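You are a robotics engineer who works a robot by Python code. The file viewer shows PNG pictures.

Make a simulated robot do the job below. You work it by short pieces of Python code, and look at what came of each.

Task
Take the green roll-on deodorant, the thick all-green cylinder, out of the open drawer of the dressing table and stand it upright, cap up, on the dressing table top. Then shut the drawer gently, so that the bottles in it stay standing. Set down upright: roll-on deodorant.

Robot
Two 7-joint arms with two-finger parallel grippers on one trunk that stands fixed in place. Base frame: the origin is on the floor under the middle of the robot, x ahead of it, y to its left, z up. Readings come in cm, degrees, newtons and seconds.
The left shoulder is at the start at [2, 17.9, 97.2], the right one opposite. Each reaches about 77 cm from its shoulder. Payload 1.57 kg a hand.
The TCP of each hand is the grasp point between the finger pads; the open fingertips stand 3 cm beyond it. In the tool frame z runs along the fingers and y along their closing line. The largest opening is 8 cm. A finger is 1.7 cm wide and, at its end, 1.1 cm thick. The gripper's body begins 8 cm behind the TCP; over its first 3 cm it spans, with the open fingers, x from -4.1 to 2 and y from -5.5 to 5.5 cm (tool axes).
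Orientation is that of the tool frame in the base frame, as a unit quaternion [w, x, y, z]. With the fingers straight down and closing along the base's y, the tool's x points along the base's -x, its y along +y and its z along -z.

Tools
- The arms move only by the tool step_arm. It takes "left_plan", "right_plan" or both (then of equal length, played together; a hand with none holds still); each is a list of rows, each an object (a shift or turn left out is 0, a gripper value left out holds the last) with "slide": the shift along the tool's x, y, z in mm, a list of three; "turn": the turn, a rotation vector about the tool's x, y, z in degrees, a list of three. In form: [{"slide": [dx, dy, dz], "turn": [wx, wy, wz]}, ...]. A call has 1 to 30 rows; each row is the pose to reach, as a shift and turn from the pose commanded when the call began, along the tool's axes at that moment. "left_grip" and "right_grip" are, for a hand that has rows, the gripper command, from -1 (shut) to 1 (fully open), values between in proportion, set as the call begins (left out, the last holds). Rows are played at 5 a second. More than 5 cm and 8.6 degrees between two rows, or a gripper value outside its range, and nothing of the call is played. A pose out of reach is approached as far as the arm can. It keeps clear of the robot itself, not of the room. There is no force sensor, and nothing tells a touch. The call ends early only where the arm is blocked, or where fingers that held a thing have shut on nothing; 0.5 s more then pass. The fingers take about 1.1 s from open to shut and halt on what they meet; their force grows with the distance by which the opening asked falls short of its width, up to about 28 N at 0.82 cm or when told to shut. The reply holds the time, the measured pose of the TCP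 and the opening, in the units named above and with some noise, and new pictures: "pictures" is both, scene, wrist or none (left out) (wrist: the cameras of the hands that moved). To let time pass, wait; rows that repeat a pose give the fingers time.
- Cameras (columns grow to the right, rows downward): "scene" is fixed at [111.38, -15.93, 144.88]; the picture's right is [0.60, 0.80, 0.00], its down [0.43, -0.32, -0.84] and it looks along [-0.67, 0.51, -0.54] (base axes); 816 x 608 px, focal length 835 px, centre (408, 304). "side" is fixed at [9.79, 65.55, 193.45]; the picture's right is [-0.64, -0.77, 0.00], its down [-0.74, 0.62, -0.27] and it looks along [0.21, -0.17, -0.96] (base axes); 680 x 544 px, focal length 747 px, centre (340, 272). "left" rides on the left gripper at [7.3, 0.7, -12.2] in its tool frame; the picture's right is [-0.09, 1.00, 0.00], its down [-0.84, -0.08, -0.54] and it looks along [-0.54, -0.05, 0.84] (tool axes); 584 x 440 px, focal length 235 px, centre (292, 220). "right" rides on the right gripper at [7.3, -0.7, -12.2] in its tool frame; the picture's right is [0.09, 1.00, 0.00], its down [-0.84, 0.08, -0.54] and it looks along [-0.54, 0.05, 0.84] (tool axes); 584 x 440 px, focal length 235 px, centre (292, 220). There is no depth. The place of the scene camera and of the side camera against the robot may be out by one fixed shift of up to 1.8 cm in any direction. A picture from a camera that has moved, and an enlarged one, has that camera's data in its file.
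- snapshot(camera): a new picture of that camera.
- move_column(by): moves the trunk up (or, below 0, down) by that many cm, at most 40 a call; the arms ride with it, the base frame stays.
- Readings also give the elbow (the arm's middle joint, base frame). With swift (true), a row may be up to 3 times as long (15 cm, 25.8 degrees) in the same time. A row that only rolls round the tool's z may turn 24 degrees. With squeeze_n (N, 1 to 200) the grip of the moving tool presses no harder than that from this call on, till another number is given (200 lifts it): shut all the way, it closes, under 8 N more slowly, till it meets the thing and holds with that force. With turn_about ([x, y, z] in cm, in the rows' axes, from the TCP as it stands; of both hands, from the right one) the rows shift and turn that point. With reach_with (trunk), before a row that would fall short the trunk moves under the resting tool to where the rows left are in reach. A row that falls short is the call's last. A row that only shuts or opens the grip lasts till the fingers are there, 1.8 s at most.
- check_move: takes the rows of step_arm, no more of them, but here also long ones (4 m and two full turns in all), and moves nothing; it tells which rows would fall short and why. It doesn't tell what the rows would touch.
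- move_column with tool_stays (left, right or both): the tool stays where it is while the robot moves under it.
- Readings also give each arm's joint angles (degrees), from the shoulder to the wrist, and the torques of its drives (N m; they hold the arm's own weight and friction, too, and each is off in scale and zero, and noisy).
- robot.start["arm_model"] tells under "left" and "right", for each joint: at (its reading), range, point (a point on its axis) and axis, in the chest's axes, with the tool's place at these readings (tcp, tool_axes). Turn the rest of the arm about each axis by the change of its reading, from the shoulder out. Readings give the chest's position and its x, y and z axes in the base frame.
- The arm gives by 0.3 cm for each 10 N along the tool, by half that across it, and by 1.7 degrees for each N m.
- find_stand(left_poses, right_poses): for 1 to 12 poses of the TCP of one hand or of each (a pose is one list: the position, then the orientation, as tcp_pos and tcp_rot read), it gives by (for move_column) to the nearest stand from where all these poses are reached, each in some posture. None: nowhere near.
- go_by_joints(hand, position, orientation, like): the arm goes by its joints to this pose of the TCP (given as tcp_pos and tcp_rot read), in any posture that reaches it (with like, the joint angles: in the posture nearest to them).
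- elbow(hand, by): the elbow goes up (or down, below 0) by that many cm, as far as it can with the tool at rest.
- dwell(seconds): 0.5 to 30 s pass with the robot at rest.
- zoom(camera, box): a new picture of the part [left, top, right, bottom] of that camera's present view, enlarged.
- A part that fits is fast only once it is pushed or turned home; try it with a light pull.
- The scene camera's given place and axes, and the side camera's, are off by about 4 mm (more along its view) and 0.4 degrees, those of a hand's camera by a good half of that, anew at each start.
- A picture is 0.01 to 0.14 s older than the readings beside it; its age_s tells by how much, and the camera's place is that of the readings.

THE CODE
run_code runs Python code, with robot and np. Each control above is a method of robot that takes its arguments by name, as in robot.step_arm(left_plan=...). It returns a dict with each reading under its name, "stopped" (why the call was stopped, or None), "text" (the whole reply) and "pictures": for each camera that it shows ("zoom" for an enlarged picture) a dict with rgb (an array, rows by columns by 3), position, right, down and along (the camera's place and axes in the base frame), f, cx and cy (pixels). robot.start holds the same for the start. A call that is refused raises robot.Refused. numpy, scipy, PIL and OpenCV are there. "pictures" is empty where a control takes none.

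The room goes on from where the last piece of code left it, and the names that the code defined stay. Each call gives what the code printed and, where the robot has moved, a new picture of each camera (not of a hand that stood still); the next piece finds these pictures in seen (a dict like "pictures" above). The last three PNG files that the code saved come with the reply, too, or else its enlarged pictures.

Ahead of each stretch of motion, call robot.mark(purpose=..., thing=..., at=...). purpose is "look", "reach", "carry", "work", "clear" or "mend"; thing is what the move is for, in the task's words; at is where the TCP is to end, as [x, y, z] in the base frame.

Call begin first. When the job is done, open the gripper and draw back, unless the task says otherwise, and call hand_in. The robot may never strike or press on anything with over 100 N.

Request:
begin()

```text
The code runs in /workdir/runs/start0.
time: 0.0
left_tcp_pos: [39.57, 40.82, 87.3]
left_tcp_rot: [0.0, 0.0, 1.0, 0.0]
left_grip_width: 7.98
left_joint angles: [-31.8, 121.0, 26.7, 84.1, 116.8, -84.3, 8.3]
left_joint torques: [8.52, 7.47, 4.38, -2.24, -0.14, -0.09, 0.02]
left_elbow: [12.59, 42.07, 109.39]
right_tcp_pos: [39.43, 7.45, 94.74]
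right_tcp_rot: [0.001, -0.002, 1.0, 0.0]
right_grip_width: 7.99
right_joint angles: [109.5, 2.1, -79.5, 71.3, -74.5, 106.3, -106.8]
right_joint torques: [9.57, 2.14, 3.23, -0.54, 0.13, -0.18, 0.2]
right_elbow: [29.39, -16.29, 107.47]
trunk travel left (down, up): [-2.6, 54.4]
chest position: [0.03, -0.0, 97.29]
chest axes: [[1.0, 0.0004, 0.0], [-0.0004, 1.0, 0.0], [0.0, 0.0, 1.0]]
at 0 s; pictures: scene, right, left, side
```

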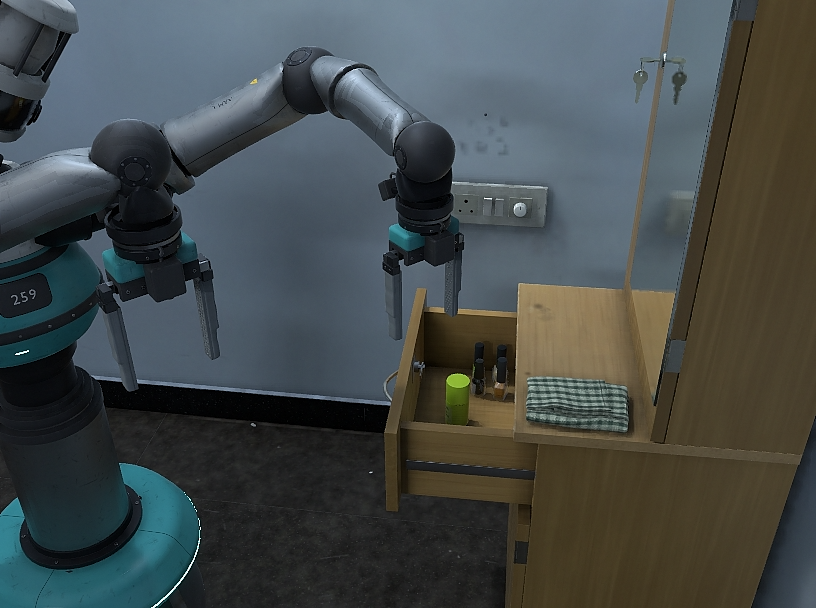

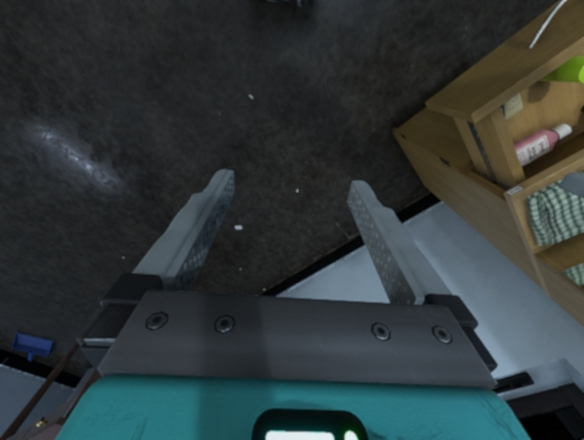

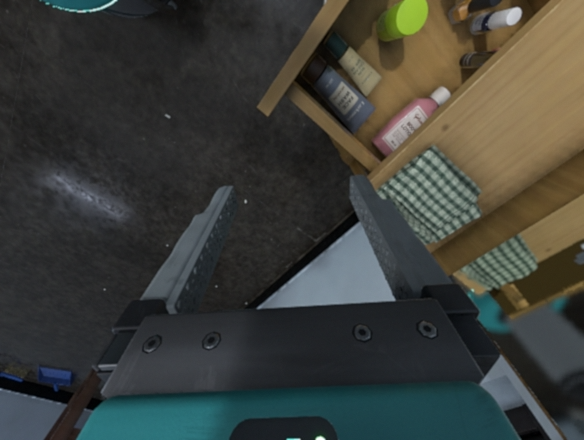

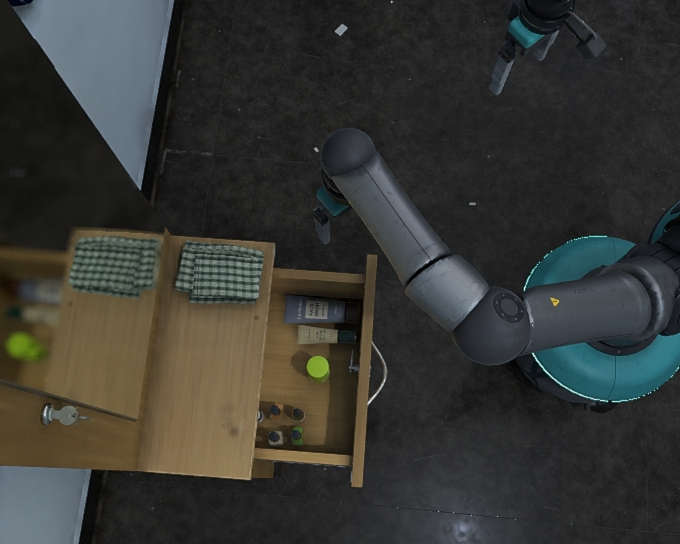

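```python
import json
print({k:(v if k not in('pictures','text') else '...') for k,v in robot.start.items()})
for k,p in robot.start['pictures'].items(): print(k,{a:b for a,b in p.items() if a!='rgb'})
z1=robot.zoom(camera='scene',box=[370,270,660,520])
z2=robot.zoom(camera='side',box=[220,235,420,500])
z3=robot.zoom(camera='left',box=[280,0,584,230])
```

```text
{'stopped': None, 'text': '...', 'time': 0.0, 'left_tcp_pos': [39.57, 40.82, 87.3], 'left_tcp_rot': [0.0, 0.0, 1.0, 0.0], 'left_grip_width': 7.98, 'left_joint angles': [-31.8, 121.0, 26.7, 84.1, 116.8, -84.3, 8.3], 'left_joint torques': [8.52, 7.47, 4.38, -2.24, -0.14, -0.09, 0.02], 'left_elbow': [12.59, 42.07, 109.39], 'right_tcp_pos': [39.43, 7.45, 94.74], 'right_tcp_rot': [0.001, -0.002, 1.0, 0.0], 'right_grip_width': 7.99, 'right_joint angles': [109.5, 2.1, -79.5, 71.3, -74.5, 106.3, -106.8], 'right_joint torques': [9.57, 2.14, 3.23, -0.54, 0.13, -0.18, 0.2], 'right_elbow': [29.39, -16.29, 107.47], 'trunk travel left (down, up)': [-2.6, 54.4], 'chest position': [0.03, -0.0, 97.29], 'chest axes': [[1.0, 0.0004, 0.0], [-0.0004, 1.0, 0.0], [0.0, 0.0, 1.0]], 'pictures': '...', 'arm_model': {'left': {'at': [-31.85, 120.96, 26.69, 84.14, 116.83, -84.31, 8.28], 'range': [[-66.0, 170.0], [-23.0, 147.0], [-147.0, 147.0], [2.0, 144.0], [-164.0, 164.0], [-115.0, 115.0], [-172.0, 172.0]], 'point': [[2.0, 11.32, 0.0], [2.0, 17.92, 0.0], [4.37, 25.41, 3.82], [12.63, 42.24, 12.32], [21.59, 43.5, 12.74], [39.59, 40.89, 10.93], [39.59, 40.9, 5.43]], 'axis': [[0.0, -1.0, 0.0], [0.8495, 0.0, -0.5276], [-0.2715, -0.8575, -0.437], [-0.0227, 0.4597, -0.8878], [-0.9849, 0.1423, 0.0989], [-0.1431, -0.9897, -0.0004], [-0.0004, -0.0003, 1.0]], 'slides': [False, False, False, False, False, False, False], 'tcp': [39.6, 40.9, -10.07],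 'tool_axes': [[-1.0, -0.0009, -0.0004], [-0.0009, 1.0, 0.0003], [0.0004, 0.0003, -1.0]]}, 'right': {'at': [109.45, 2.14, -79.46, 71.29, -74.52, 106.34, -106.84], 'range': [[-66.0, 170.0], [-23.0, 147.0], [-147.0, 147.0], [2.0, 144.0], [-164.0, 164.0], [-115.0, 115.0], [-172.0, 172.0]], 'point': [[2.0, -11.32, 0.0], [2.0, -17.92, 0.0], [10.23, -18.25, 2.91], [29.36, -16.23, 10.21], [34.3, -9.32, 13.36], [39.37, 7.47, 18.51], [39.37, 7.47, 13.01]], 'axis': [[0.0, -1.0, 0.0], [0.333, 0.0, -0.9429], [0.9423, -0.0373, 0.3328], [-0.3338, -0.1827, 0.9247], [0.2774, 0.9185, 0.2817], [-0.9573, 0.2891, 0.0001], [0.0, 0.0003, -1.0]], 'slides': [False, False, False, False, False, False, False], 'tcp': [39.37, 7.48, -2.49], 'tool_axes': [[-1.0, -0.0006, 0.0], [-0.0006, 1.0, 0.0003], [0.0, 0.0003, -1.0]]}}}
scene {'position': array([111.38, -15.93, 144.88]), 'right': array([0.6012, 0.7991, 0.    ]), 'down': array([ 0.4279, -0.3219, -0.8445]), 'along': array([-0.6749,  0.5077, -0.5355]), 'f': 835.2, 'cx': 408.0, 'cy': 304.0, 'age_s': 0.116}
right {'position': array([ 32.12,   6.7 , 106.9 ]), 'right': array([-9.520e-02,  9.955e-01, -3.000e-04]), 'down': array([0.8363, 0.0802, 0.5425]), 'along': array([ 0.54  ,  0.0514, -0.8401]), 'f': 235.2, 'cx': 292.0, 'cy': 220.0, 'age_s': 0.098}
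left {'position': array([32.27, 41.61, 99.32]), 'right': array([9.090e-02, 9.959e-01, 5.000e-04]), 'down': array([ 0.837 , -0.0765,  0.5418]), 'along': array([ 0.5396, -0.0488, -0.8405]), 'f': 235.2, 'cx': 292.0, 'cy': 220.0, 'age_s': 0.107}
side {'position': array([  9.79,  65.55, 193.45]), 'right': array([-0.6393, -0.769 ,  0.    ]), 'down': array([-0.7403,  0.6154, -0.2708]), 'along': array([ 0.2082, -0.1731, -0.9626]), 'f': 747.3, 'cx': 340.0, 'cy': 272.0, 'age_s': 0.102}
at 0 s; pictures: 002_zoom.png, 003_zoom.png, 004_zoom.png
```

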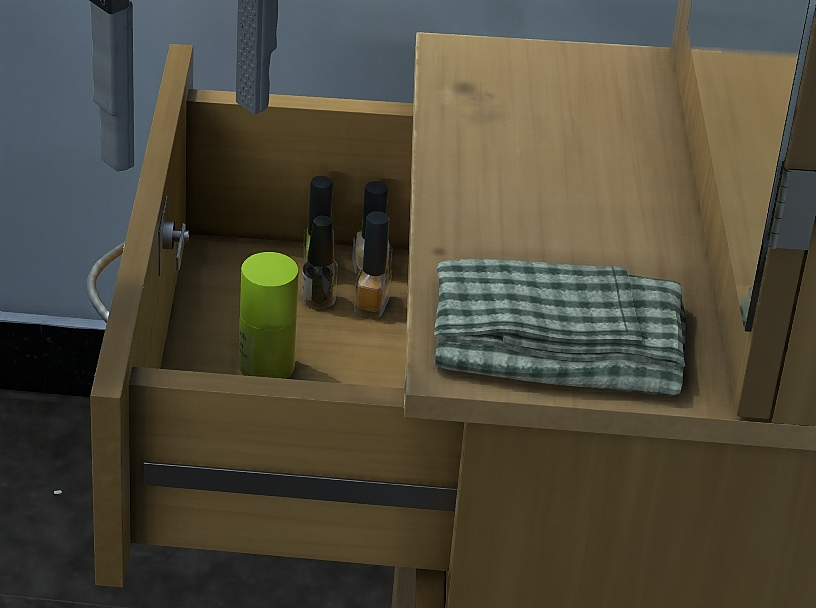

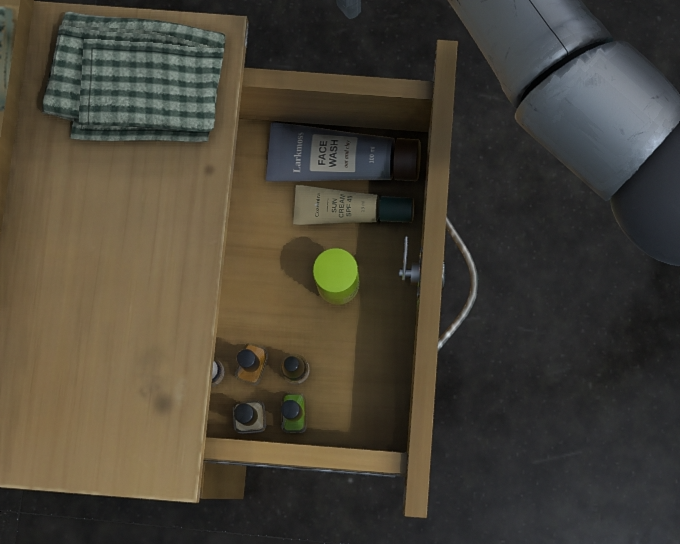

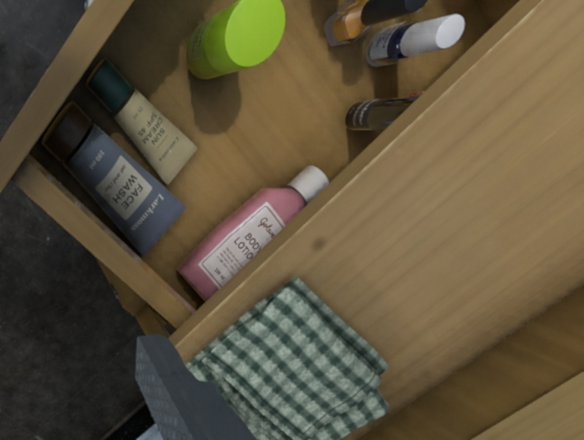

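```python
Z1=z1['pictures']['zoom'];Z2=z2['pictures']['zoom'];Z3=z3['pictures']['zoom']
for Z in (Z1,Z2,Z3): print({a:b for a,b in Z.items() if a!='rgb'},Z['rgb'].shape)
def ray(P,u,v):
    d=np.array(P['along'])+np.array(P['right'])*(u-P['cx'])/P['f']+np.array(P['down'])*(v-P['cy'])/P['f']
    return np.array(P['position'],float),d/np.linalg.norm(d)
def tri(*obs):
    A=np.zeros((3,3));b=np.zeros(3);R=[ray(*o) for o in obs]
    for o,d in R:
        M=np.eye(3)-np.outer(d,d);A+=M;b+=M@o
    p=np.linalg.solve(A,b)
    return p.round(2),[round(float(np.linalg.norm(np.cross(p-o,d))),2) for o,d in R]
def onz(P,u,v,z):
    o,d=ray(P,u,v);return (o+d*(z-o[2])/d[2]).round(2)
def proj(P,p):
    q=np.array(p,float)-P['position'];z=q@P['along']
    return np.array([P['cx']+P['f']*(q@P['right'])/z,P['cy']+P['f']*(q@P['down'])/z]).round(1)
print('top',tri((Z1,269,268),(Z2,335.5,270)),tri((Z1,269,268),(Z2,335.5,270),(Z3,255,29)),tri((Z1,269,268),(Z3,255,29)),tri((Z2,335.5,270),(Z3,255,29)))
print('table near',tri((Z1,405,395),(Z2,247,16)), tri((Z1,405,395),(Z2,247,16),(Z3,170,337)))
print('table far',tri((Z1,416,33),(Z2,198,501)))
print('front near in',tri((Z1,120,397),(Z2,437,40)))
print('front near out',tri((Z1,91,397),(Z2,457,41)))
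print('front far in',tri((Z1,194,45),(Z2,405,516)))
print('front far out',tri((Z1,169,44),(Z2,426,517)))
print('spot',tri((Z1,439,251),(Z2,209,170),(Z3,319,245)))
print('spot2',tri((Z1,465,90),(Z2,163,403)))
```

```text
{'position': array([111.38, -15.93, 144.88]), 'right': array([0.6012, 0.7991, 0.    ]), 'down': array([ 0.4279, -0.3219, -0.8445]), 'along': array([-0.6749,  0.5077, -0.5355]), 'f': 2031.3, 'cx': 147.8, 'cy': 82.7, 'age_s': 0.116} (608, 816, 3)
{'position': array([  9.79,  65.55, 193.45]), 'right': array([-0.6393, -0.769 ,  0.    ]), 'down': array([-0.7403,  0.6154, -0.2708]), 'along': array([ 0.2082, -0.1731, -0.9626]), 'f': 1534.1, 'cx': 381.1, 'cy': 76.0, 'age_s': 0.102} (544, 680, 3)
{'position': array([32.27, 41.61, 99.32]), 'right': array([9.090e-02, 9.959e-01, 5.000e-04]), 'down': array([ 0.837 , -0.0765,  0.5418]), 'along': array([ 0.5396, -0.0488, -0.8405]), 'f': 449.9, 'cx': 25.4, 'cy': 420.9, 'age_s': 0.107} (440, 584, 3)
top (array([28.04, 56.33, 60.18]), [0.6, 0.6]) (array([28.03, 56.61, 60.39]), [0.48, 0.83, 0.57]) (array([27.89, 57.41, 59.63]), [0.12, 0.12]) (array([27.8 , 56.24, 62.25]), [0.48, 0.48])
table near (array([48.98, 48.75, 67.39]), [0.56, 0.56]) (array([47.92, 49.98, 66.71]), [0.67, 1.88, 2.03])
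table far (array([19.89, 76.88, 67.45]), [0.68, 0.68])
front near in (array([37.25, 37.09, 65.23]), [0.56, 0.56])
front near out (array([36.1 , 35.79, 65.11]), [0.57, 0.57])
front far in (array([ 8.47, 65.01, 65.27]), [0.67, 0.67])
front far out (array([ 7.27, 63.69, 65.26]), [0.56, 0.56])
spot (array([40.34, 59.89, 67.81]), [0.51, 0.78, 0.53])
spot2 (array([27.68, 74.34, 67.39]), [0.63, 0.63])
at 0 s; pictures: none, as the robot has not moved
```

```python
from PIL import Image, ImageDraw
S=robot.start['pictures']
def overlay(P,pts,name,scale=1):
    im=Image.fromarray(np.array(P['rgb']).astype(np.uint8)); 
    if scale!=1: im=im.resize((im.width*scale,im.height*scale),Image.BICUBIC)
    d=ImageDraw.Draw(im)
    for p in pts:
        u,v=proj(P,p)*scale; d.ellipse([u-2,v-2,u+2,v+2],outline=(255,0,0))
    im.save(name)
def tips(t): return [np.array(t)+[sx*.85,sy,-3] for sx in(-1,1) for sy in(-5.1,-4,4,5.1)]
pts=tips(robot.start['left_tcp_pos'])+tips(robot.start['right_tcp_pos'])
A=robot.zoom(camera='scene',box=[350,240,500,352])['pictures']['zoom']
B=robot.zoom(camera='scene',box=[100,300,240,404])['pictures']['zoom']
C=robot.zoom(camera='side',box=[280,160,390,248])['pictures']['zoom']
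overlay(A,pts,'a.png');overlay(B,pts,'b.png');overlay(C,pts,'c.png')
```

```text
at 0 s; pictures: a.png, b.png, c.png
```

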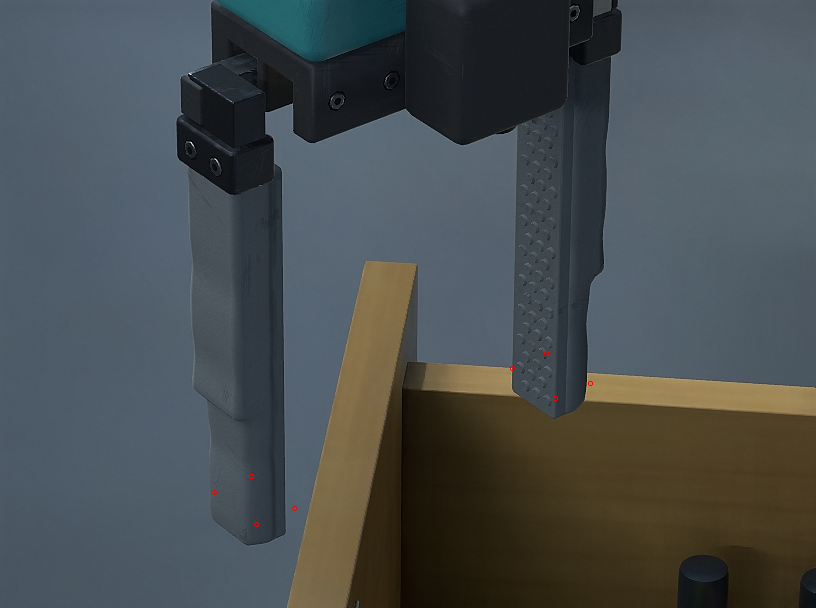

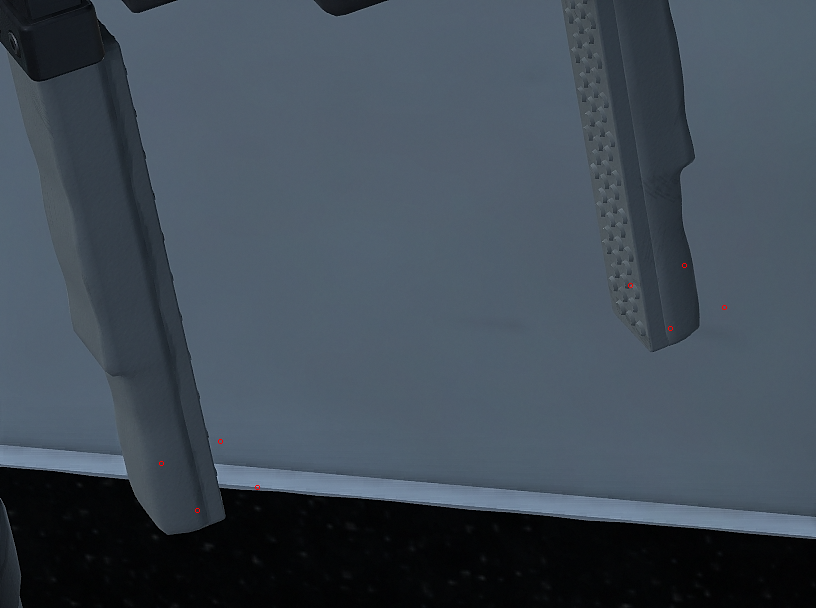

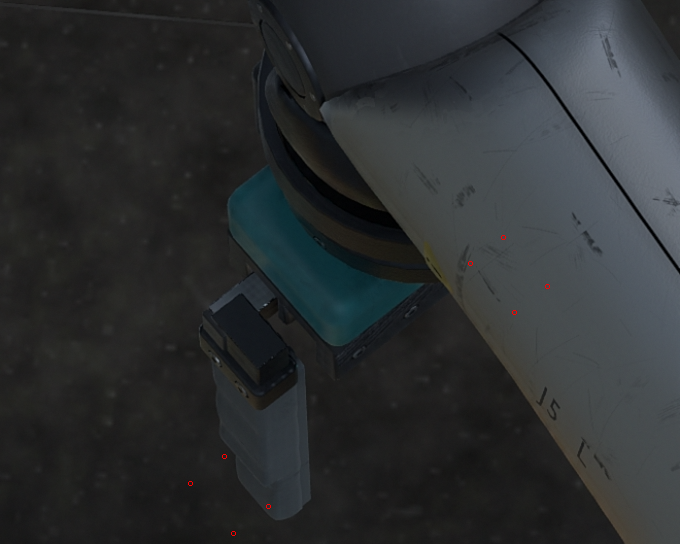

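```python
D=robot.zoom(camera='side',box=[470,20,580,108])['pictures']['zoom']
overlay(D,pts,'a.png')
E=robot.zoom(camera='scene',box=[376,335,516,440])['pictures']['zoom']
F=robot.zoom(camera='side',box=[280,325,400,421])['pictures']['zoom']
overlay(E,[],'b.png');overlay(F,[],'c.png')
```

```text
at 0 s; pictures: a.png, b.png, c.png
```

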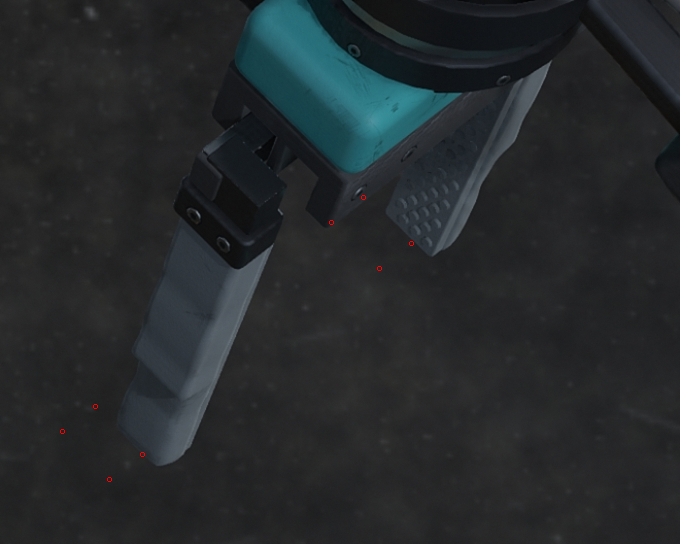

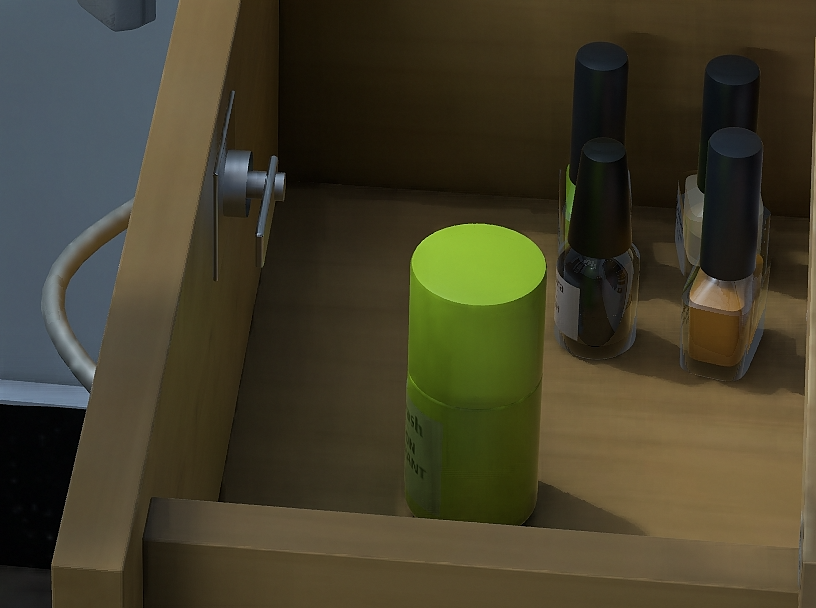

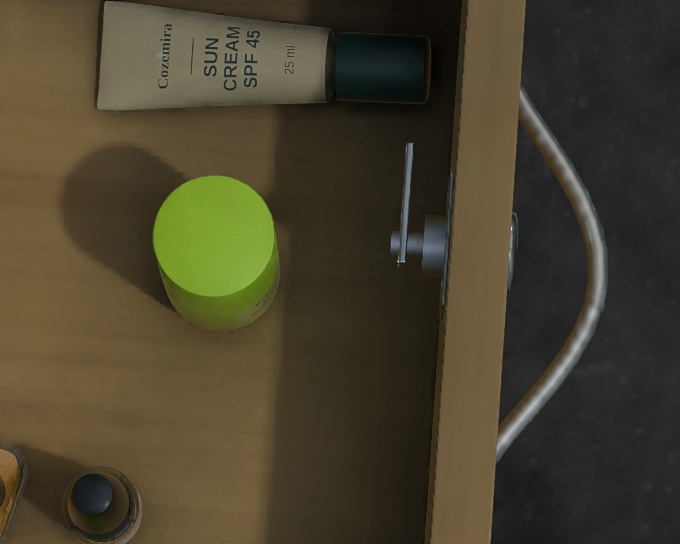

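```python
from scipy.optimize import least_squares
from scipy.spatial.transform import Rotation as Rot
L0=np.array(robot.start['left_tcp_pos']);R0=np.array(robot.start['right_tcp_pos'])
g=4.12
known=[('s',A,L0+[-.85,g,-3],(512,391)),('s',A,L0+[.85,g,-3],(555,420)),('s',A,L0+[.85,-g,-3],(286,533)),
('s',B,R0+[-.85,g,-3],(612,308)),('s',B,R0+[.85,g,-3],(652,352)),('s',B,R0+[.85,-g,-3],(226,517)),
('d',C,L0+[-.85,g,-3],(311,499)),('d',D,R0+[.85,-g,-3],(386,209)),('d',D,R0+[-.85,-g,-3],(433,256)),('d',D,R0+[-.85,g,-3],(191,447))]
shared={'top':[('s',E,478,264),('d',F,213.5,236),('l',Z3,255,29)],
'tnear':[('s',Z1,405,395),('d',Z2,247,16)],
'tfar':[('s',Z1,416,33),('d',Z2,198,501)],
'fni':[('s',Z1,120,397),('d',Z2,437,40)],
'fno':[('s',Z1,91,397),('d',Z2,457,41),('l',S['left'],257,107)],
'ffi':[('s',Z1,194,45),('d',Z2,405,516)],
'ffo':[('s',Z1,169,44),('d',Z2,426,517)],
'spot':[('s',Z1,439,251),('d',Z2,209,170),('l',Z3,319,245)],
'spot2':[('s',Z1,465,90),('d',Z2,163,403)],
'np1':[('s',E,603,150),('d',F,92,493)],
'np2':[('s',E,735,141),('d',Z2,246,358)],
'np3':[('s',E,601,56),('d',Z2,290,408)],
'np4':[('s',E,733,70),('d',Z2,245,411)],
}
names=list(shared)
def corr(P,t,r):
    Q=dict(P);M=Rot.from_rotvec(np.radians(r)).as_matrix()
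    Q['position']=np.array(P['position'])+t
    for k in('right','down','along'):Q[k]=M@np.array(P[k])
    return Q
def cams(x): return {'s':(x[0:3]+x[3:6],x[6:9]),'d':(x[0:3]+x[9:12],x[12:15]),'l':(x[15:18],x[18:21])}
def pj(P,p):
    q=np.array(p,float)-P['position'];z=q@P['along']
    return np.array([P['cx']+P['f']*(q@P['right'])/z,P['cy']+P['f']*(q@P['down'])/z]),z
def res(x):
    c=cams(x);r=list(x[0:3]/1.0)+list(x[3:6]/.35)+list(x[6:9]/.3)+list(x[9:12]/.35)+list(x[12:15]/.3)+list(x[15:18]/.2)+list(x[18:21]/.2)
    for k,P,p,uv in known:
        q,z=pj(corr(P,*c[k]),p);r+=list((q-uv)*z/P['f']/.08)
    for i,n in enumerate(names):
        for k,P,u,v in shared[n]:
            q,z=pj(corr(P,*c[k]),x[21+3*i:24+3*i]);r+=list((q-[u,v])*z/P['f']/.1)
    return np.array(r)
x0=np.r_[np.zeros(21),np.concatenate([tri(*[o[1:] for o in shared[n]])[0] for n in names])]
sol=least_squares(res,x0);X=sol.x
print(X[:21].round(2),sol.cost)
PT={n:X[21+3*i:24+3*i] for i,n in enumerate(names)}
for n in names:print(n,PT[n].round(2))
CC=cams(X)
Ec=corr(E,*CC['s']);Fc=corr(F,*CC['d']);Z1c=corr(Z1,*CC['s']);Z2c=corr(Z2,*CC['d']);Z3c=corr(Z3,*CC['l'])
print('diam',135/Ec['f']*pj(Ec,PT['top'])[1],121/Fc['f']*pj(Fc,PT['top'])[1])
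for h in (8,9,9.5,10,10.5,11): print(h,proj(Ec,PT['top']-[0,0,h]),proj(Fc,PT['top']-[0,0,h]),proj(Z3c,PT['top']-[0,0,h]))
w=PT['ffo']-PT['fno'];print(np.degrees(np.arctan2(w[1],w[0])),np.linalg.norm(w));w=PT['tfar']-PT['tnear'];print(np.degrees(np.arctan2(w[1],w[0])),np.linalg.norm(w))
```

```text
[ 0.03  0.88 -0.19 -0.21  0.13 -0.05  0.06  0.18  0.31  0.22 -0.02  0.02
  0.08 -0.15  0.12  0.07 -0.04  0.06 -0.03 -0.06  0.06] 5.456573760992594
top [28.16 57.02 60.75]
tnear [48.99 49.53 67.96]
tfar [19.96 77.38 68.14]
fni [37.4  37.88 65.79]
fno [36.22 36.61 65.64]
ffi [ 8.67 65.54 65.93]
ffo [ 7.48 64.22 65.92]
spot [40.4  60.33 68.12]
spot2 [27.71 74.89 68.07]
np1 [24.55 64.92 59.19]
np2 [27.31 67.64 59.95]
np3 [21.61 67.35 59.95]
np4 [23.97 70.53 59.42]
diam 3.8357190355762945 3.7991102198477993
8 [469.7 481.5] [221.2 272.4] [212.2  47.9]
9 [468.7 507.8] [222.1 276.6] [208.   49.8]
9.5 [468.2 520.9] [222.6 278.7] [205.9  50.7]
10 [467.7 533.9] [223.  280.8] [203.9  51.6]
10.5 [467.2 546.9] [223.4 282.9] [202.   52.4]
11 [466.7 559.8] [223.9 284.9] [200.1  53.3]
136.14564324652605 39.85431283095395
136.18738141324303 40.23224456749515
at 0 s; pictures: none, as the robot has not moved
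```

```python
th=np.radians(46.16);U=np.array([np.cos(th),np.sin(th),0]);W=np.array([-np.sin(th),np.cos(th),0]);Zv=np.array([0,0,1.])
def uwz(p):p=np.array(p,float);return np.array([p@U,p@W,p[2]]).round(2)
def base(u,w,z):return u*U+w*W+z*Zv
def onplane(P,u,v,n,c):
    o,d=ray(P,u,v);return o+d*(c-o@n)/(d@n)
for n in names:print(n,uwz(PT[n]))
Sc=corr(S['scene'],*CC['s']);Sd=corr(S['side'],*CC['d'])
print('handle apex',uwz(onplane(Ec,53,303,W,19.2)), [uwz(onz(Fc,597,275,z)) for z in (57,58,59,60)])
print('lock',uwz(tri((Ec,283,187),(Fc,391,242))[0]))
print('carcass edge',[uwz(onplane(Z1c,464,424,W,w)) for w in(-1,-.7,0)],[uwz(onplane(Z1c,451,568,W,w)) for w in(-1,-.7,0)])
print('table underside',uwz(onplane(Z1c,405,417,W,-1.0)))
print('mirror base',uwz(onz(Sd,139,471,68.05)),uwz(onz(Sd,172,236,68.05)),uwz(onz(Z1c,672,47,68.05)),uwz(onz(Z1c,738,417,68.05)))
print('towel',[uwz(onz(Z2c,u,v,69)) for u,v in((72,138),(210,141),(225,32),(62,13))])
print('key',uwz(tri((Sc,640,78),(Sd,68,414))[0]),tri((Sc,640,78),(Sd,68,414))[1])
print('drawer floor corner',uwz(tri((Ec,278,181),(Z2c,396,446))[0]), uwz(onplane(Ec,278,181,U,53.25)), uwz(onplane(Ec,222,497,U,53.25)))
print('front bottom',uwz(onplane(Z1c,95,585,U,51.5)))
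# cylinder overlay
def cyl(c,h,r=1.9):
    a=np.linspace(0,2*np.pi,24,endpoint=False)
    return [np.array(c)+[r*np.cos(t),r*np.sin(t),-k] for t in a for k in(0,h)]
G=corr(robot.zoom(camera='left',box=[365,0,445,60])['pictures']['zoom'],*CC['l'])
overlay(Ec,cyl(PT['top'],8.6),'a.png');overlay(G,cyl(PT['top'],8.6),'b.png')
H=robot.zoom(camera='right',box=[384,0,584,200])['pictures']['zoom'];overlay(H,[],'c.png')
```

```text
top [60.63 19.19 60.75]
tnear [69.66 -1.03 67.96]
tfar [69.64 39.2  68.14]
fni [53.22 -0.74 65.79]
fno [51.49 -0.77 65.64]
ffi [53.28 39.14 65.93]
ffo [51.5  39.09 65.92]
spot [71.49 12.65 68.12]
spot2 [73.21 31.89 68.07]
np1 [63.83 27.26 59.19]
np2 [67.71 27.15 59.95]
np3 [63.54 31.06 59.95]
np4 [67.48 31.57 59.42]
handle apex [48.37 19.2  58.15] [array([48.38, 18.98, 57.  ]), array([48.43, 19.13, 58.  ]), array([48.48, 19.27, 59.  ]), array([48.52, 19.42, 60.  ])]
lock [55.04 19.28 62.87]
carcass edge [array([73.11, -1.  , 66.13]), array([73.14, -0.7 , 65.87]), array([73.19, -0.  , 65.26])] [array([73.27, -1.  , 54.69]), array([73.29, -0.7 , 54.39]), array([73.35, -0.  , 53.68])]
table underside [69.75 -1.   66.29]
mirror base [87.82 39.3  68.05] [87.88 -0.93 68.05] [88.18 39.66 68.05] [88.19 -0.7  68.05]
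towel [array([83.05, 10.99, 69.  ]), array([71.56, 10.4 , 69.  ]), array([71.27,  0.86, 69.  ]), array([85.31,  0.18, 69.  ])]
key [ 85.44  33.58 107.78] [0.78, 0.78]
drawer floor corner [53.87 33.23 52.74] [53.25 34.97 51.42] [53.25 19.8  50.88]
front bottom [51.5  -0.82 50.26]
at 0 s; pictures: a.png, b.png, c.png
```

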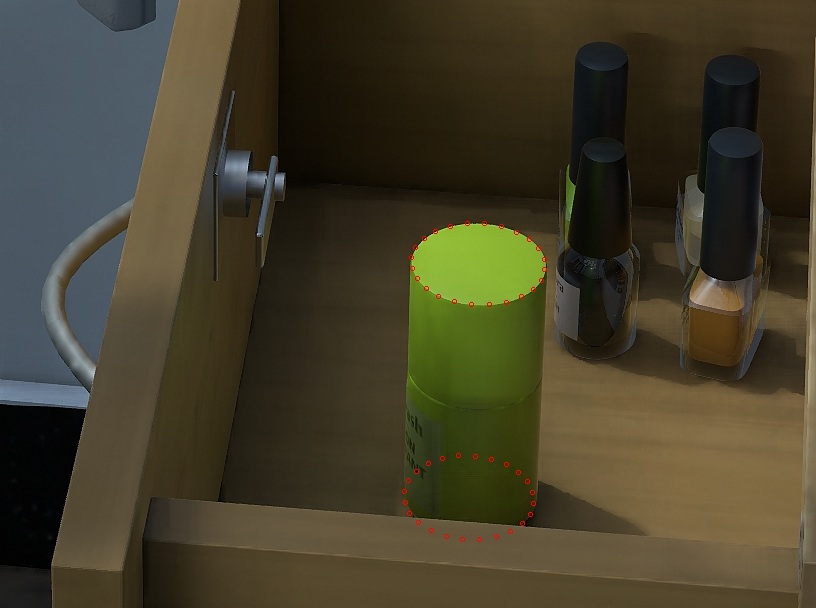

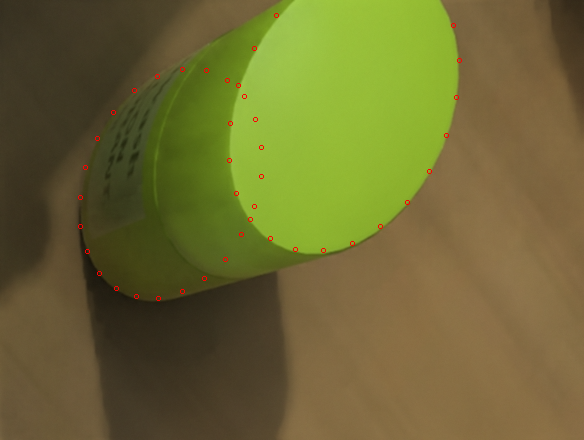

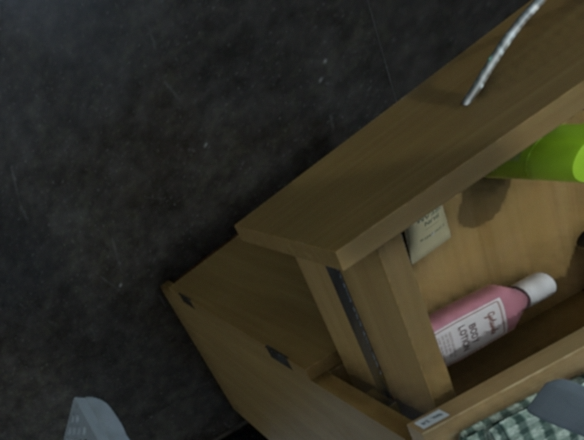

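```python
from scipy.spatial.transform import Slerp
from scipy.interpolate import CubicSpline
def q2R(q):return Rot.from_quat([q[1],q[2],q[3],q[0]])
def R2q(R):x,y,z,w=R.as_quat();return [float(w),float(x),float(y),float(z)]
def toolR(t):
    t=np.radians(t);z=np.sin(t)*U-np.cos(t)*Zv;x=np.cross(W,z);return Rot.from_matrix(np.c_[x,W,z])
cmd={'p':L0.copy(),'R':q2R(robot.start['left_tcp_rot'])}
def rows(poses):
    Ri=cmd['R'].inv()
    return [{'slide':[round(float(a),2) for a in Ri.apply(p-cmd['p'])*10],'turn':[round(float(a),3) for a in np.degrees((Ri*R).as_rotvec())]} for p,R in poses]
def bez(P,n,R1=None,ease=None):
    from math import comb
    P=np.array(P,float);k=len(P)-1;t=np.linspace(0,1,400)
    c=sum(comb(k,i)*((1-t)**(k-i)*t**i)[:,None]*P[i] for i in range(k+1))
    s=np.r_[0,np.cumsum(np.linalg.norm(np.diff(c,axis=0),axis=1))];s/=s[-1]
    e=np.arange(1,n+1)/n;e=e*e*(3-2*e) if ease is None else ease(e)
    sl=Slerp([0,1],Rot.concatenate([cmd['R'],R1 if R1 is not None else cmd['R']]))
    return [(np.array([np.interp(a,s,c[:,j]) for j in range(3)]),sl(min(a,1))) for a in e]
def steps(poses):
    ps=[(cmd['p'],cmd['R'])]+poses
    return max(np.linalg.norm(a[0]-b[0]) for a,b in zip(ps,ps[1:])),max(np.degrees((a[1].inv()*b[1]).magnitude()) for a,b in zip(ps,ps[1:]))
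def play(poses,**kw):
    r=robot.step_arm(left_plan=rows(poses),**kw)
    if r['stopped'] is None: cmd['p'],cmd['R']=poses[-1][0].copy(),poses[-1][1]
    print('stopped',r['stopped'],'t',r['time'],'uwz',uwz(r['left_tcp_pos']),'aim',uwz(poses[-1][0]),'rot err',np.degrees((q2R(r['left_tcp_rot'])*poses[-1][1].inv()).as_rotvec()).round(2),'grip',r['left_grip_width'])
    print(r['left_joint angles'],r['left_joint torques'],'elbow',uwz(r['left_elbow']),r['chest position'])
    return r
Rg=toolR(0)
key=[(base(60.63,19.19,69),Rg),(base(60.63,19.19,57.5),Rg),(base(60.63,19.19,77),Rg),(base(77.5,21,77),Rg),(base(77.5,21,73.4),Rg),(base(77.5,21,83),Rg),(base(60,20,80),toolR(15)),(base(47,19.2,72),toolR(40)),(base(46,19.2,63.3),toolR(45)),(base(58,19.2,63.3),toolR(45)),(base(69,19.2,63.3),toolR(45))]
print(robot.check_move(left_plan=rows(key))['text'])
print(robot.find_stand(left_poses=[[float(a) for a in p]+R2q(R) for p,R in key])['text'])
```

```text
left hand would fall short: row 4, 5, 6, 7 (row 4: joint 1 at its end (1 is at the shoulder); short by 8.4 cm and 0.0 degrees; another posture of the arm reaches the last pose; with reach_with the robot looks for a place from which the rows are in reach)
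by: None
at 0 s; pictures: scene, side
```

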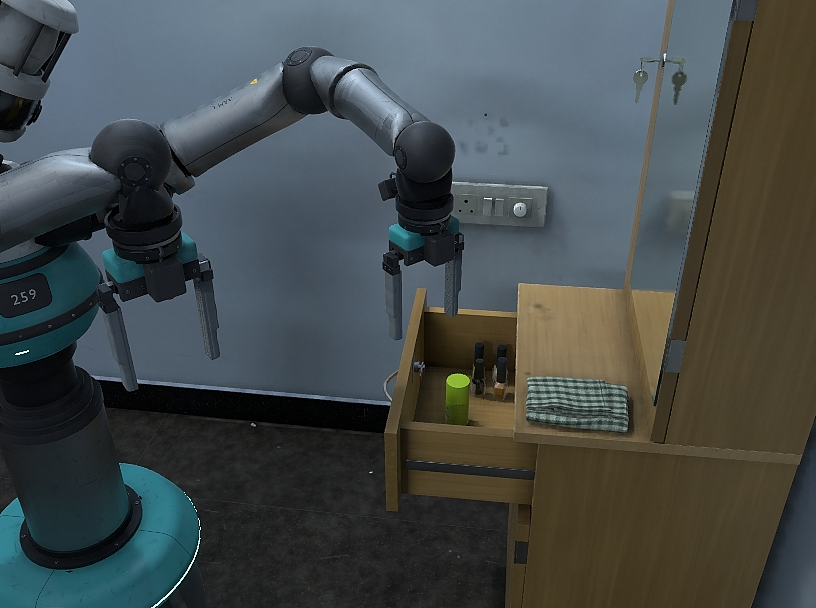

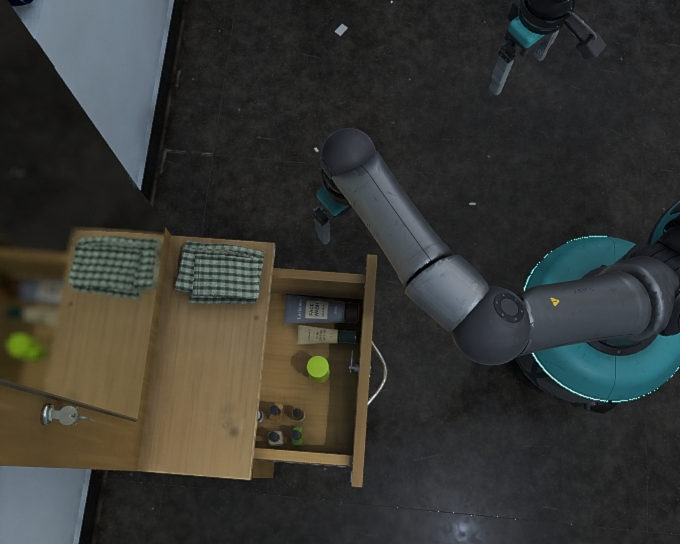

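```python
def toolR(t,psi=0,high=True):
    t=np.radians(t);p=np.radians(psi);h=np.cos(p)*U+np.sin(p)*W
    z=np.sin(t)*h-np.cos(t)*Zv;y=np.cross(Zv,h)*(-1 if high else 1);x=np.cross(y,z);return Rot.from_matrix(np.c_[x,y,z])
AM=robot.start['arm_model']['left'];CH=np.array(robot.start['chest position'])
def fk(q):
    T=np.eye(4);P=[]
    for i in range(7):
        a=np.array(AM['axis'][i]);p=np.array(AM['point'][i]);M=Rot.from_rotvec(a/np.linalg.norm(a)*np.radians(q[i]-AM['at'][i])).as_matrix()
        P.append(T[:3,:3]@p+T[:3,3]+CH)
        K=np.eye(4);K[:3,:3]=M;K[:3,3]=p-M@p;T=T@K
    return T[:3,:3]@AM['tcp']+T[:3,3]+CH,Rot.from_matrix(T[:3,:3]@np.array(AM['tool_axes']).T),P
lo,hi=np.array(AM['range']).T
def ik(p,R,q0):
    def f(q):
        a,b,_=fk(q);return np.r_[a-p,np.degrees((b*R.inv()).as_rotvec())*.5,(q-q0)*.005]
    s=least_squares(f,np.clip(q0,lo+1.1,hi-1.1),bounds=(lo+1,hi-1));return s.x,np.linalg.norm(s.fun[:6])
for high in (True,False):
    Rg=toolR(28,90,high);Rp=toolR(28,25,high);Rq=toolR(45,0,high)
    key=[(base(60.63,16,68),Rg),(base(60.63,19.19,57),Rg),(base(60.63,19.19,76),Rg),(base(75.5,20,76),Rp),(base(75.5,20,72.9),Rp),(base(70,18,81),Rp),(base(47,19.2,72),Rq),(base(46,19.2,63.3),Rq),(base(58,19.2,63.3),Rq),(base(69,19.2,63.3),Rq)]
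    print(high,robot.check_move(left_plan=rows(key))['text'])
    q=np.array(AM['at'])
    for p,R in key:
        q,e=ik(p,R,q);print(uwz(p),q.round(0),round(e,2),'elbow',uwz(fk(q)[2][3]))
```

```text
True left hand would fall short: row 2, 3, 7 (row 2: joint 1 at its end (1 is at the shoulder); short by 7.4 cm and 0.0 degrees; another posture of the arm reaches the last pose; with reach_with the robot looks for a place from which the rows are in reach)
[60.63 16.   68.  ] [-60. 119.  16.  75.  99. -71. -39.] 0.01 elbow [ 42.24  18.2  102.27]
[60.63 19.19 57.  ] [-65. 121.   0.  80. 104. -46. -35.] 4.6 elbow [ 42.62  17.35 101.15]
[60.63 19.19 76.  ] [-36. 126. -10.  81. 112. -69. -48.] 0.0 elbow [ 39.93  18.57 109.25]
[75.5 20.  76. ] [ -51.  116.    8.   54.  110.  -47. -127.] 0.02 elbow [ 41.4   20.23 103.41]
[75.5 20.  72.9] [ -59.  116.   10.   52.  112.  -43. -126.] 0.0 elbow [ 41.92  19.54 101.9 ]
[70. 18. 81.] [ -23.  125.  -19.   79.  108.  -44. -114.] 0.01 elbow [ 37.88  21.44 111.13]
[47.  19.2 72. ] [ 27. 123. -87. 143.  -5. -50. -46.] 0.95 elbow [ 28.73  33.3  109.5 ]
[46.  19.2 63.3] [ 24. 105. -96. 135. -17. -63. -38.] 0.0 elbow [ 33.59  32.57 101.52]
[58.  19.2 63.3] [ 28. 102. -83. 113.   1. -42. -53.] 0.01 elbow [ 34.44  31.99 100.31]
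[69.  19.2 63.3] [ 34.  91. -76.  86.  25. -28. -83.] 0.01 elbow [36.64 29.82 95.8 ]
False left hand would fall short: row 2, 3, 7 (row 2: joint 1 at its end (1 is at the shoulder); short by 7.5 cm and 0.0 degrees; another posture of the arm reaches the last pose; with reach_with the robot looks for a place from which the rows are in reach)
[60.63 16.   68.  ] [-58. 130.  -1.  75. 116. -60. 137.] 0.01 elbow [ 42.42  14.05 104.88]
[60.63 19.19 57.  ] [-65. 122.   0.  80. 104. -46. 145.] 4.59 elbow [ 42.63  17.33 101.16]
[60.63 19.19 76.  ] [-36. 126. -10.  81. 112. -69. 132.] 0.0 elbow [ 39.93  18.55 109.26]
[75.5 20.  76. ] [-51. 116.   8.  54. 110. -47.  53.] 0.02 elbow [ 41.39  20.24 103.42]
[75.5 20.  72.9] [-59. 116.  10.  52. 112. -43.  54.] 0.0 elbow [ 41.92  19.55 101.91]
[70. 18. 81.] [-23. 126. -19.  79. 108. -44.  66.] 0.01 elbow [ 37.87  21.44 111.14]
[47.  19.2 72. ] [ 27. 123. -87. 143.  -5. -50. 134.] 0.95 elbow [ 28.73  33.31 109.49]
[46.  19.2 63.3] [ 24. 105. -96. 135. -17. -63. 142.] 0.0 elbow [ 33.58  32.57 101.51]
[58.  19.2 63.3] [ 28. 102. -83. 113.   1. -42. 127.] 0.01 elbow [ 34.44  31.99 100.31]
[69.  19.2 63.3] [ 34.  91. -76.  86.  25. -28.  97.] 0.01 elbow [36.64 29.82 95.8 ]
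at 0 s; pictures: scene, side
```

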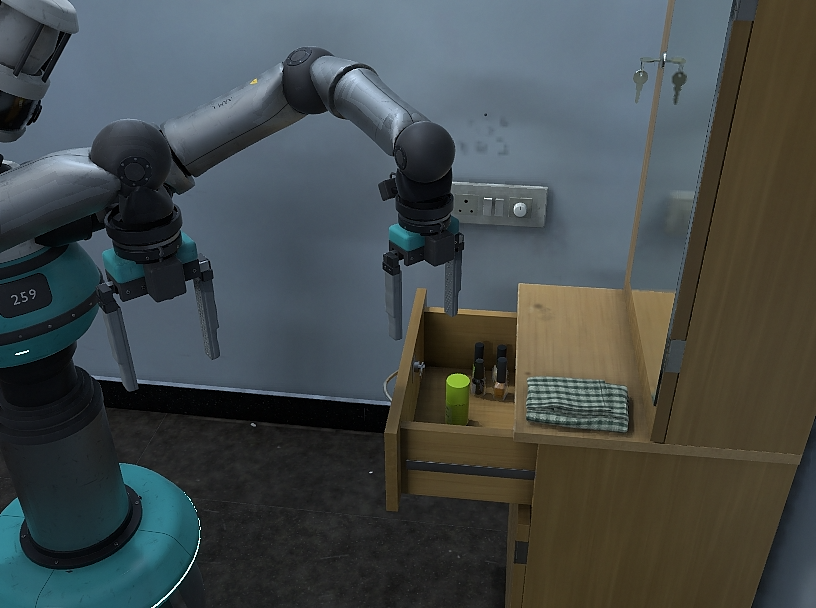

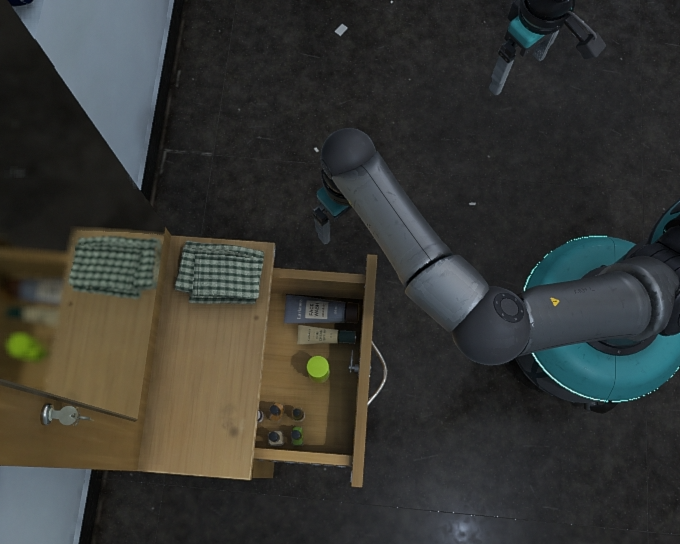

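```python
rng=np.random.default_rng(0)
Rg=toolR(28,90);Rp=toolR(28,25);Rq=toolR(45,0)
def family(p,R,n=40):
    out=[]
    for i in range(n):
        q,e=ik(p,R,rng.uniform(lo+5,hi-5))
        if e<.05: out.append((q,uwz(fk(q)[2][3])))
    out.sort(key=lambda a:-a[1][2]);return out
for nm,p,R in (('pre',base(60.63,14,69),Rg),('grasp',base(60.63,19.19,57),Rg),('place',base(75.5,20,72.9),Rp)):
    print(nm)
    for q,e in family(p,R,30): print('  ',q.round(0),e)
```

```text
pre
   [113.  21. 146.  75.  -5.  44. 106.] [ 40.61   0.97 105.43]
   [112.  20. 144.  76.  -2.  44. 104.] [ 40.47   0.44 105.2 ]
   [107.  15. 136.  75.  15.  45.  94.] [ 39.77  -2.06 103.59]
   [-59. 124.  13.  76. 104. -70. -39.] [ 42.43  16.2  103.54]
   [ 104.   12.  131.   75. -156.  -46.  -92.] [ 39.34  -3.34 102.43]
   [-62. 119.  23.  75. -83.  76. 142.] [ 42.36  17.9  101.99]
   [-64. 117.  27.  75. -85.  78. 142.] [ 42.32  18.42 101.4 ]
   [-64. 117.  27.  75. -85.  78. 142.] [ 42.33  18.43 101.36]
   [-65. 116.  29.  75.  93. -79. -38.] [ 42.29  18.72 101.06]
   [ 113.   66. -146.   75.  -89.   81.  142.] [ 42.23  19.21 100.35]
   [ 97.   7. 120.  75.  43.  52.  77.] [38.33 -5.69 99.24]
   [ 83.   1. 100.  75.  69.  65.  66.] [36.8  -7.33 93.13]
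   [  81.    1.   98.   75. -109.  -67. -114.] [36.64 -7.34 92.35]
   [  35.   64.  -28.   75.   46. -112.  -50.] [39.75 21.26 87.09]
   [  33.   62.  -24.   75. -138.  114.  128.] [39.51 20.96 86.26]
   [  33.   62.  -24.   75. -138.  114.  128.] [39.51 20.99 86.26]
   [  33.   62.  -24.   75.   42. -114.  -52.] [39.51 20.98 86.26]
   [  33.   62.  -24.   75. -138.  114.  128.] [39.52 20.96 86.26]
   [ 56.   6.  63.  75. 106.  95.  65.] [35.12 -3.02 82.16]
grasp
   [  88.   61. -146.   61.  -81.   60.  138.] [42.84 16.88 94.43]
   [ 88.  26. 146.  61.  14.  38.  96.] [42.19  2.57 94.15]
   [ 88.  26. 146.  61.  14.  38.  96.] [42.19  2.58 94.13]
   [  86.   62. -141.   61.   95.  -62.  -42.] [42.67 17.47 94.04]
   [ 88.  26. 145.  61.  15.  38.  96.] [42.13  2.41 94.  ]
   [  80.   65. -129.   61.  -91.   66.  138.] [42.27 18.57 93.09]
   [ 85.  22. 139.  61.  28.  40.  89.] [41.54  1.14 92.83]
   [  67.   68. -107.   61.   79.  -72.  -42.] [41.45 20.13 91.28]
   [  61.   68.  -97.   61. -105.   74.  137.] [41.11 20.58 90.48]
   [  52.   68.  -83.   61. -111.   78.  136.] [40.58 21.14 89.33]
   [ 74.  14. 118.  61.  62.  50.  74.] [39.34 -1.32 88.34]
   [ 33.  65. -50.  61.  56. -86. -48.] [39.17 21.79 86.26]
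   [61. 10. 97. 61. 88. 63. 70.] [37.02 -1.24 83.41]
   [60. 10. 95. 61. 90. 65. 70.] [36.83 -1.11 82.98]
   [59. 10. 93. 61. 92. 66. 70.] [36.61 -0.94 82.5 ]
   [  57.   10.   90.   61.  -84.  -68. -110.] [36.28 -0.6  81.75]
   [ 51.  10.  80.  61. 105.  75.  71.] [35.41  0.6  79.83]
   [  18.   43.    5.   61.   12. -100.  -69.] [35.26 18.28 78.19]
   [ 44.  12.  69.  61. 117.  81.  74.] [34.55  2.58 77.87]
place
   [-58. 125.  -8.  52. -45.  35.  46.] [ 42.36  16.6  103.51]
   [ 110.   38.  139.   52. -153.  -32. -171.] [ 43.     9.07 102.84]
   [107.  36. 134.  52.  38.  34.   4.] [ 43.03   8.   102.17]
   [-58. 117.   8.  52. -67.  42.  53.] [ 41.95  19.34 102.08]
   [ -61.  113.   20.   52.  103.  -47. -125.] [ 41.7   20.64 100.93]
   [ 93.  28. 110.  52.  79.  47.  -9.] [42.86  4.44 97.65]
   [  92.   76. -109.   52.   77.  -59. -125.] [41.03 22.91 96.79]
   [  91.   76. -107.   52. -103.   60.   55.] [41.01 22.95 96.69]
   [  91.   76. -107.   52. -103.   60.   55.] [41.02 22.92 96.66]
   [  90.   76. -105.   52.   76.  -60. -125.] [41.   22.96 96.56]
   [  90.   76. -105.   52. -104.   60.   55.] [41.   22.97 96.54]
   [  90.   76. -105.   52. -104.   60.   55.] [41.01 22.95 96.51]
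   [  83.   76.  -95.   52. -107.   62.   55.] [40.91 23.11 95.89]
   [85. 26. 98. 52. 94. 55. -9.] [42.61  3.79 94.93]
   [85. 26. 98. 52. 95. 55. -9.] [42.59  3.79 94.74]
   [ 82.  26.  93.  52. -79. -58. 171.] [42.45  3.76 93.53]
   [  58.   74.  -56.   52. -120.   68.   51.] [40.61 23.16 93.25]
   [ 79.  26.  90.  52. 105.  60.  -8.] [42.35  3.84 92.77]
   [  48.   72.  -39.   52. -127.   72.   49.] [40.47 22.88 91.77]
   [ 56.  33.  54.  52. 146.  79.   6.] [41.15  8.56 85.84]
   [  41.   48.   21.   52.    5.  -85. -154.] [40.34 16.21 84.95]
   [ 49.  39.  40.  52. 163.  83.  14.] [40.7  11.82 84.63]
at 0 s; pictures: none, as the robot has not moved
```

```python
pg=base(60.63,19.19,57.0);zg=Rg.as_matrix()[:,2]
for back in (14,18):
  ppre=pg-zg*back
  for like in ([45,82,-60,78,65,-102,-42],[60,82,-80,78,70,-98,-42],[75,80,-100,78,75,-92,-42]):
    q1,e=ik(ppre,Rg,np.array(like,float));print('back',back,q1.round(1),round(e,3))
    q0=np.array(AM['at'])
    print([list(map(float,uwz(fk(q0+(q1-q0)*s)[0]).round(1))) for s in np.linspace(0,1,9)], uwz(fk(q1)[2][3]))
```

```text
back 14 [  54.2   69.   -58.7   74.8   60.4 -105.5  -42.6] 0.002
[[57.0, -0.2, 87.2], [59.4, 7.4, 86.7], [60.3, 13.8, 84.6], [60.2, 18.2, 81.3], [59.5, 20.5, 77.4], [59.0, 20.7, 73.7], [58.9, 19.2, 70.8], [59.4, 16.3, 69.2], [60.6, 12.6, 69.4]] [41.05 21.12 91.06]
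back 14 [  67.    70.8  -77.2   74.8   67.1 -101.   -40.2] 0.001
[[57.0, -0.2, 87.2], [59.4, 7.8, 86.6], [60.1, 14.4, 84.3], [59.6, 18.8, 80.6], [58.8, 20.8, 76.4], [58.2, 20.6, 72.6], [58.1, 18.7, 69.8], [58.9, 15.9, 68.6], [60.6, 12.6, 69.4]] [41.46 21.09 93.09]
back 14 [ 81.   71.  -96.8  74.8  73.5 -96.3 -38.6] 0.001
[[57.0, -0.2, 87.2], [59.4, 8.3, 86.6], [59.8, 15.1, 83.8], [59.0, 19.3, 79.6], [57.9, 20.8, 74.9], [57.1, 20.0, 70.9], [57.2, 17.8, 68.3], [58.3, 15.1, 67.7], [60.6, 12.6, 69.4]] [41.8  20.78 95.05]
back 18 [  59.5   67.4  -58.    75.6   59.7 -111.9  -42.6] 0.002
[[57.0, -0.2, 87.2], [59.3, 7.5, 87.0], [60.0, 13.8, 85.1], [59.7, 18.1, 82.0], [59.1, 20.1, 78.4], [58.6, 19.8, 75.0], [58.7, 17.9, 72.6], [59.3, 14.7, 71.8], [60.6, 10.7, 72.9]] [41.59 20.06 91.78]
back 18 [  71.6   69.3  -75.9   75.6   66.9 -107.2  -40.1] 0.002
[[57.0, -0.2, 87.2], [59.3, 7.9, 87.0], [59.8, 14.4, 84.8], [59.2, 18.5, 81.3], [58.4, 20.1, 77.4], [57.8, 19.5, 73.9], [57.9, 17.3, 71.6], [58.9, 14.2, 71.2], [60.6, 10.7, 72.9]] [41.88 20.2  93.89]
back 18 [  85.3   69.7  -95.3   75.6   73.7 -102.4  -38.3] 0.001
[[57.0, -0.2, 87.2], [59.2, 8.3, 86.8], [59.5, 15.0, 84.3], [58.6, 18.9, 80.3], [57.6, 20.0, 75.9], [56.9, 18.8, 72.3], [57.1, 16.2, 70.3], [58.3, 13.3, 70.4], [60.6, 10.7, 72.9]] [42.11 20.04 95.98]
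at 0 s; pictures: none, as the robot has not moved
```

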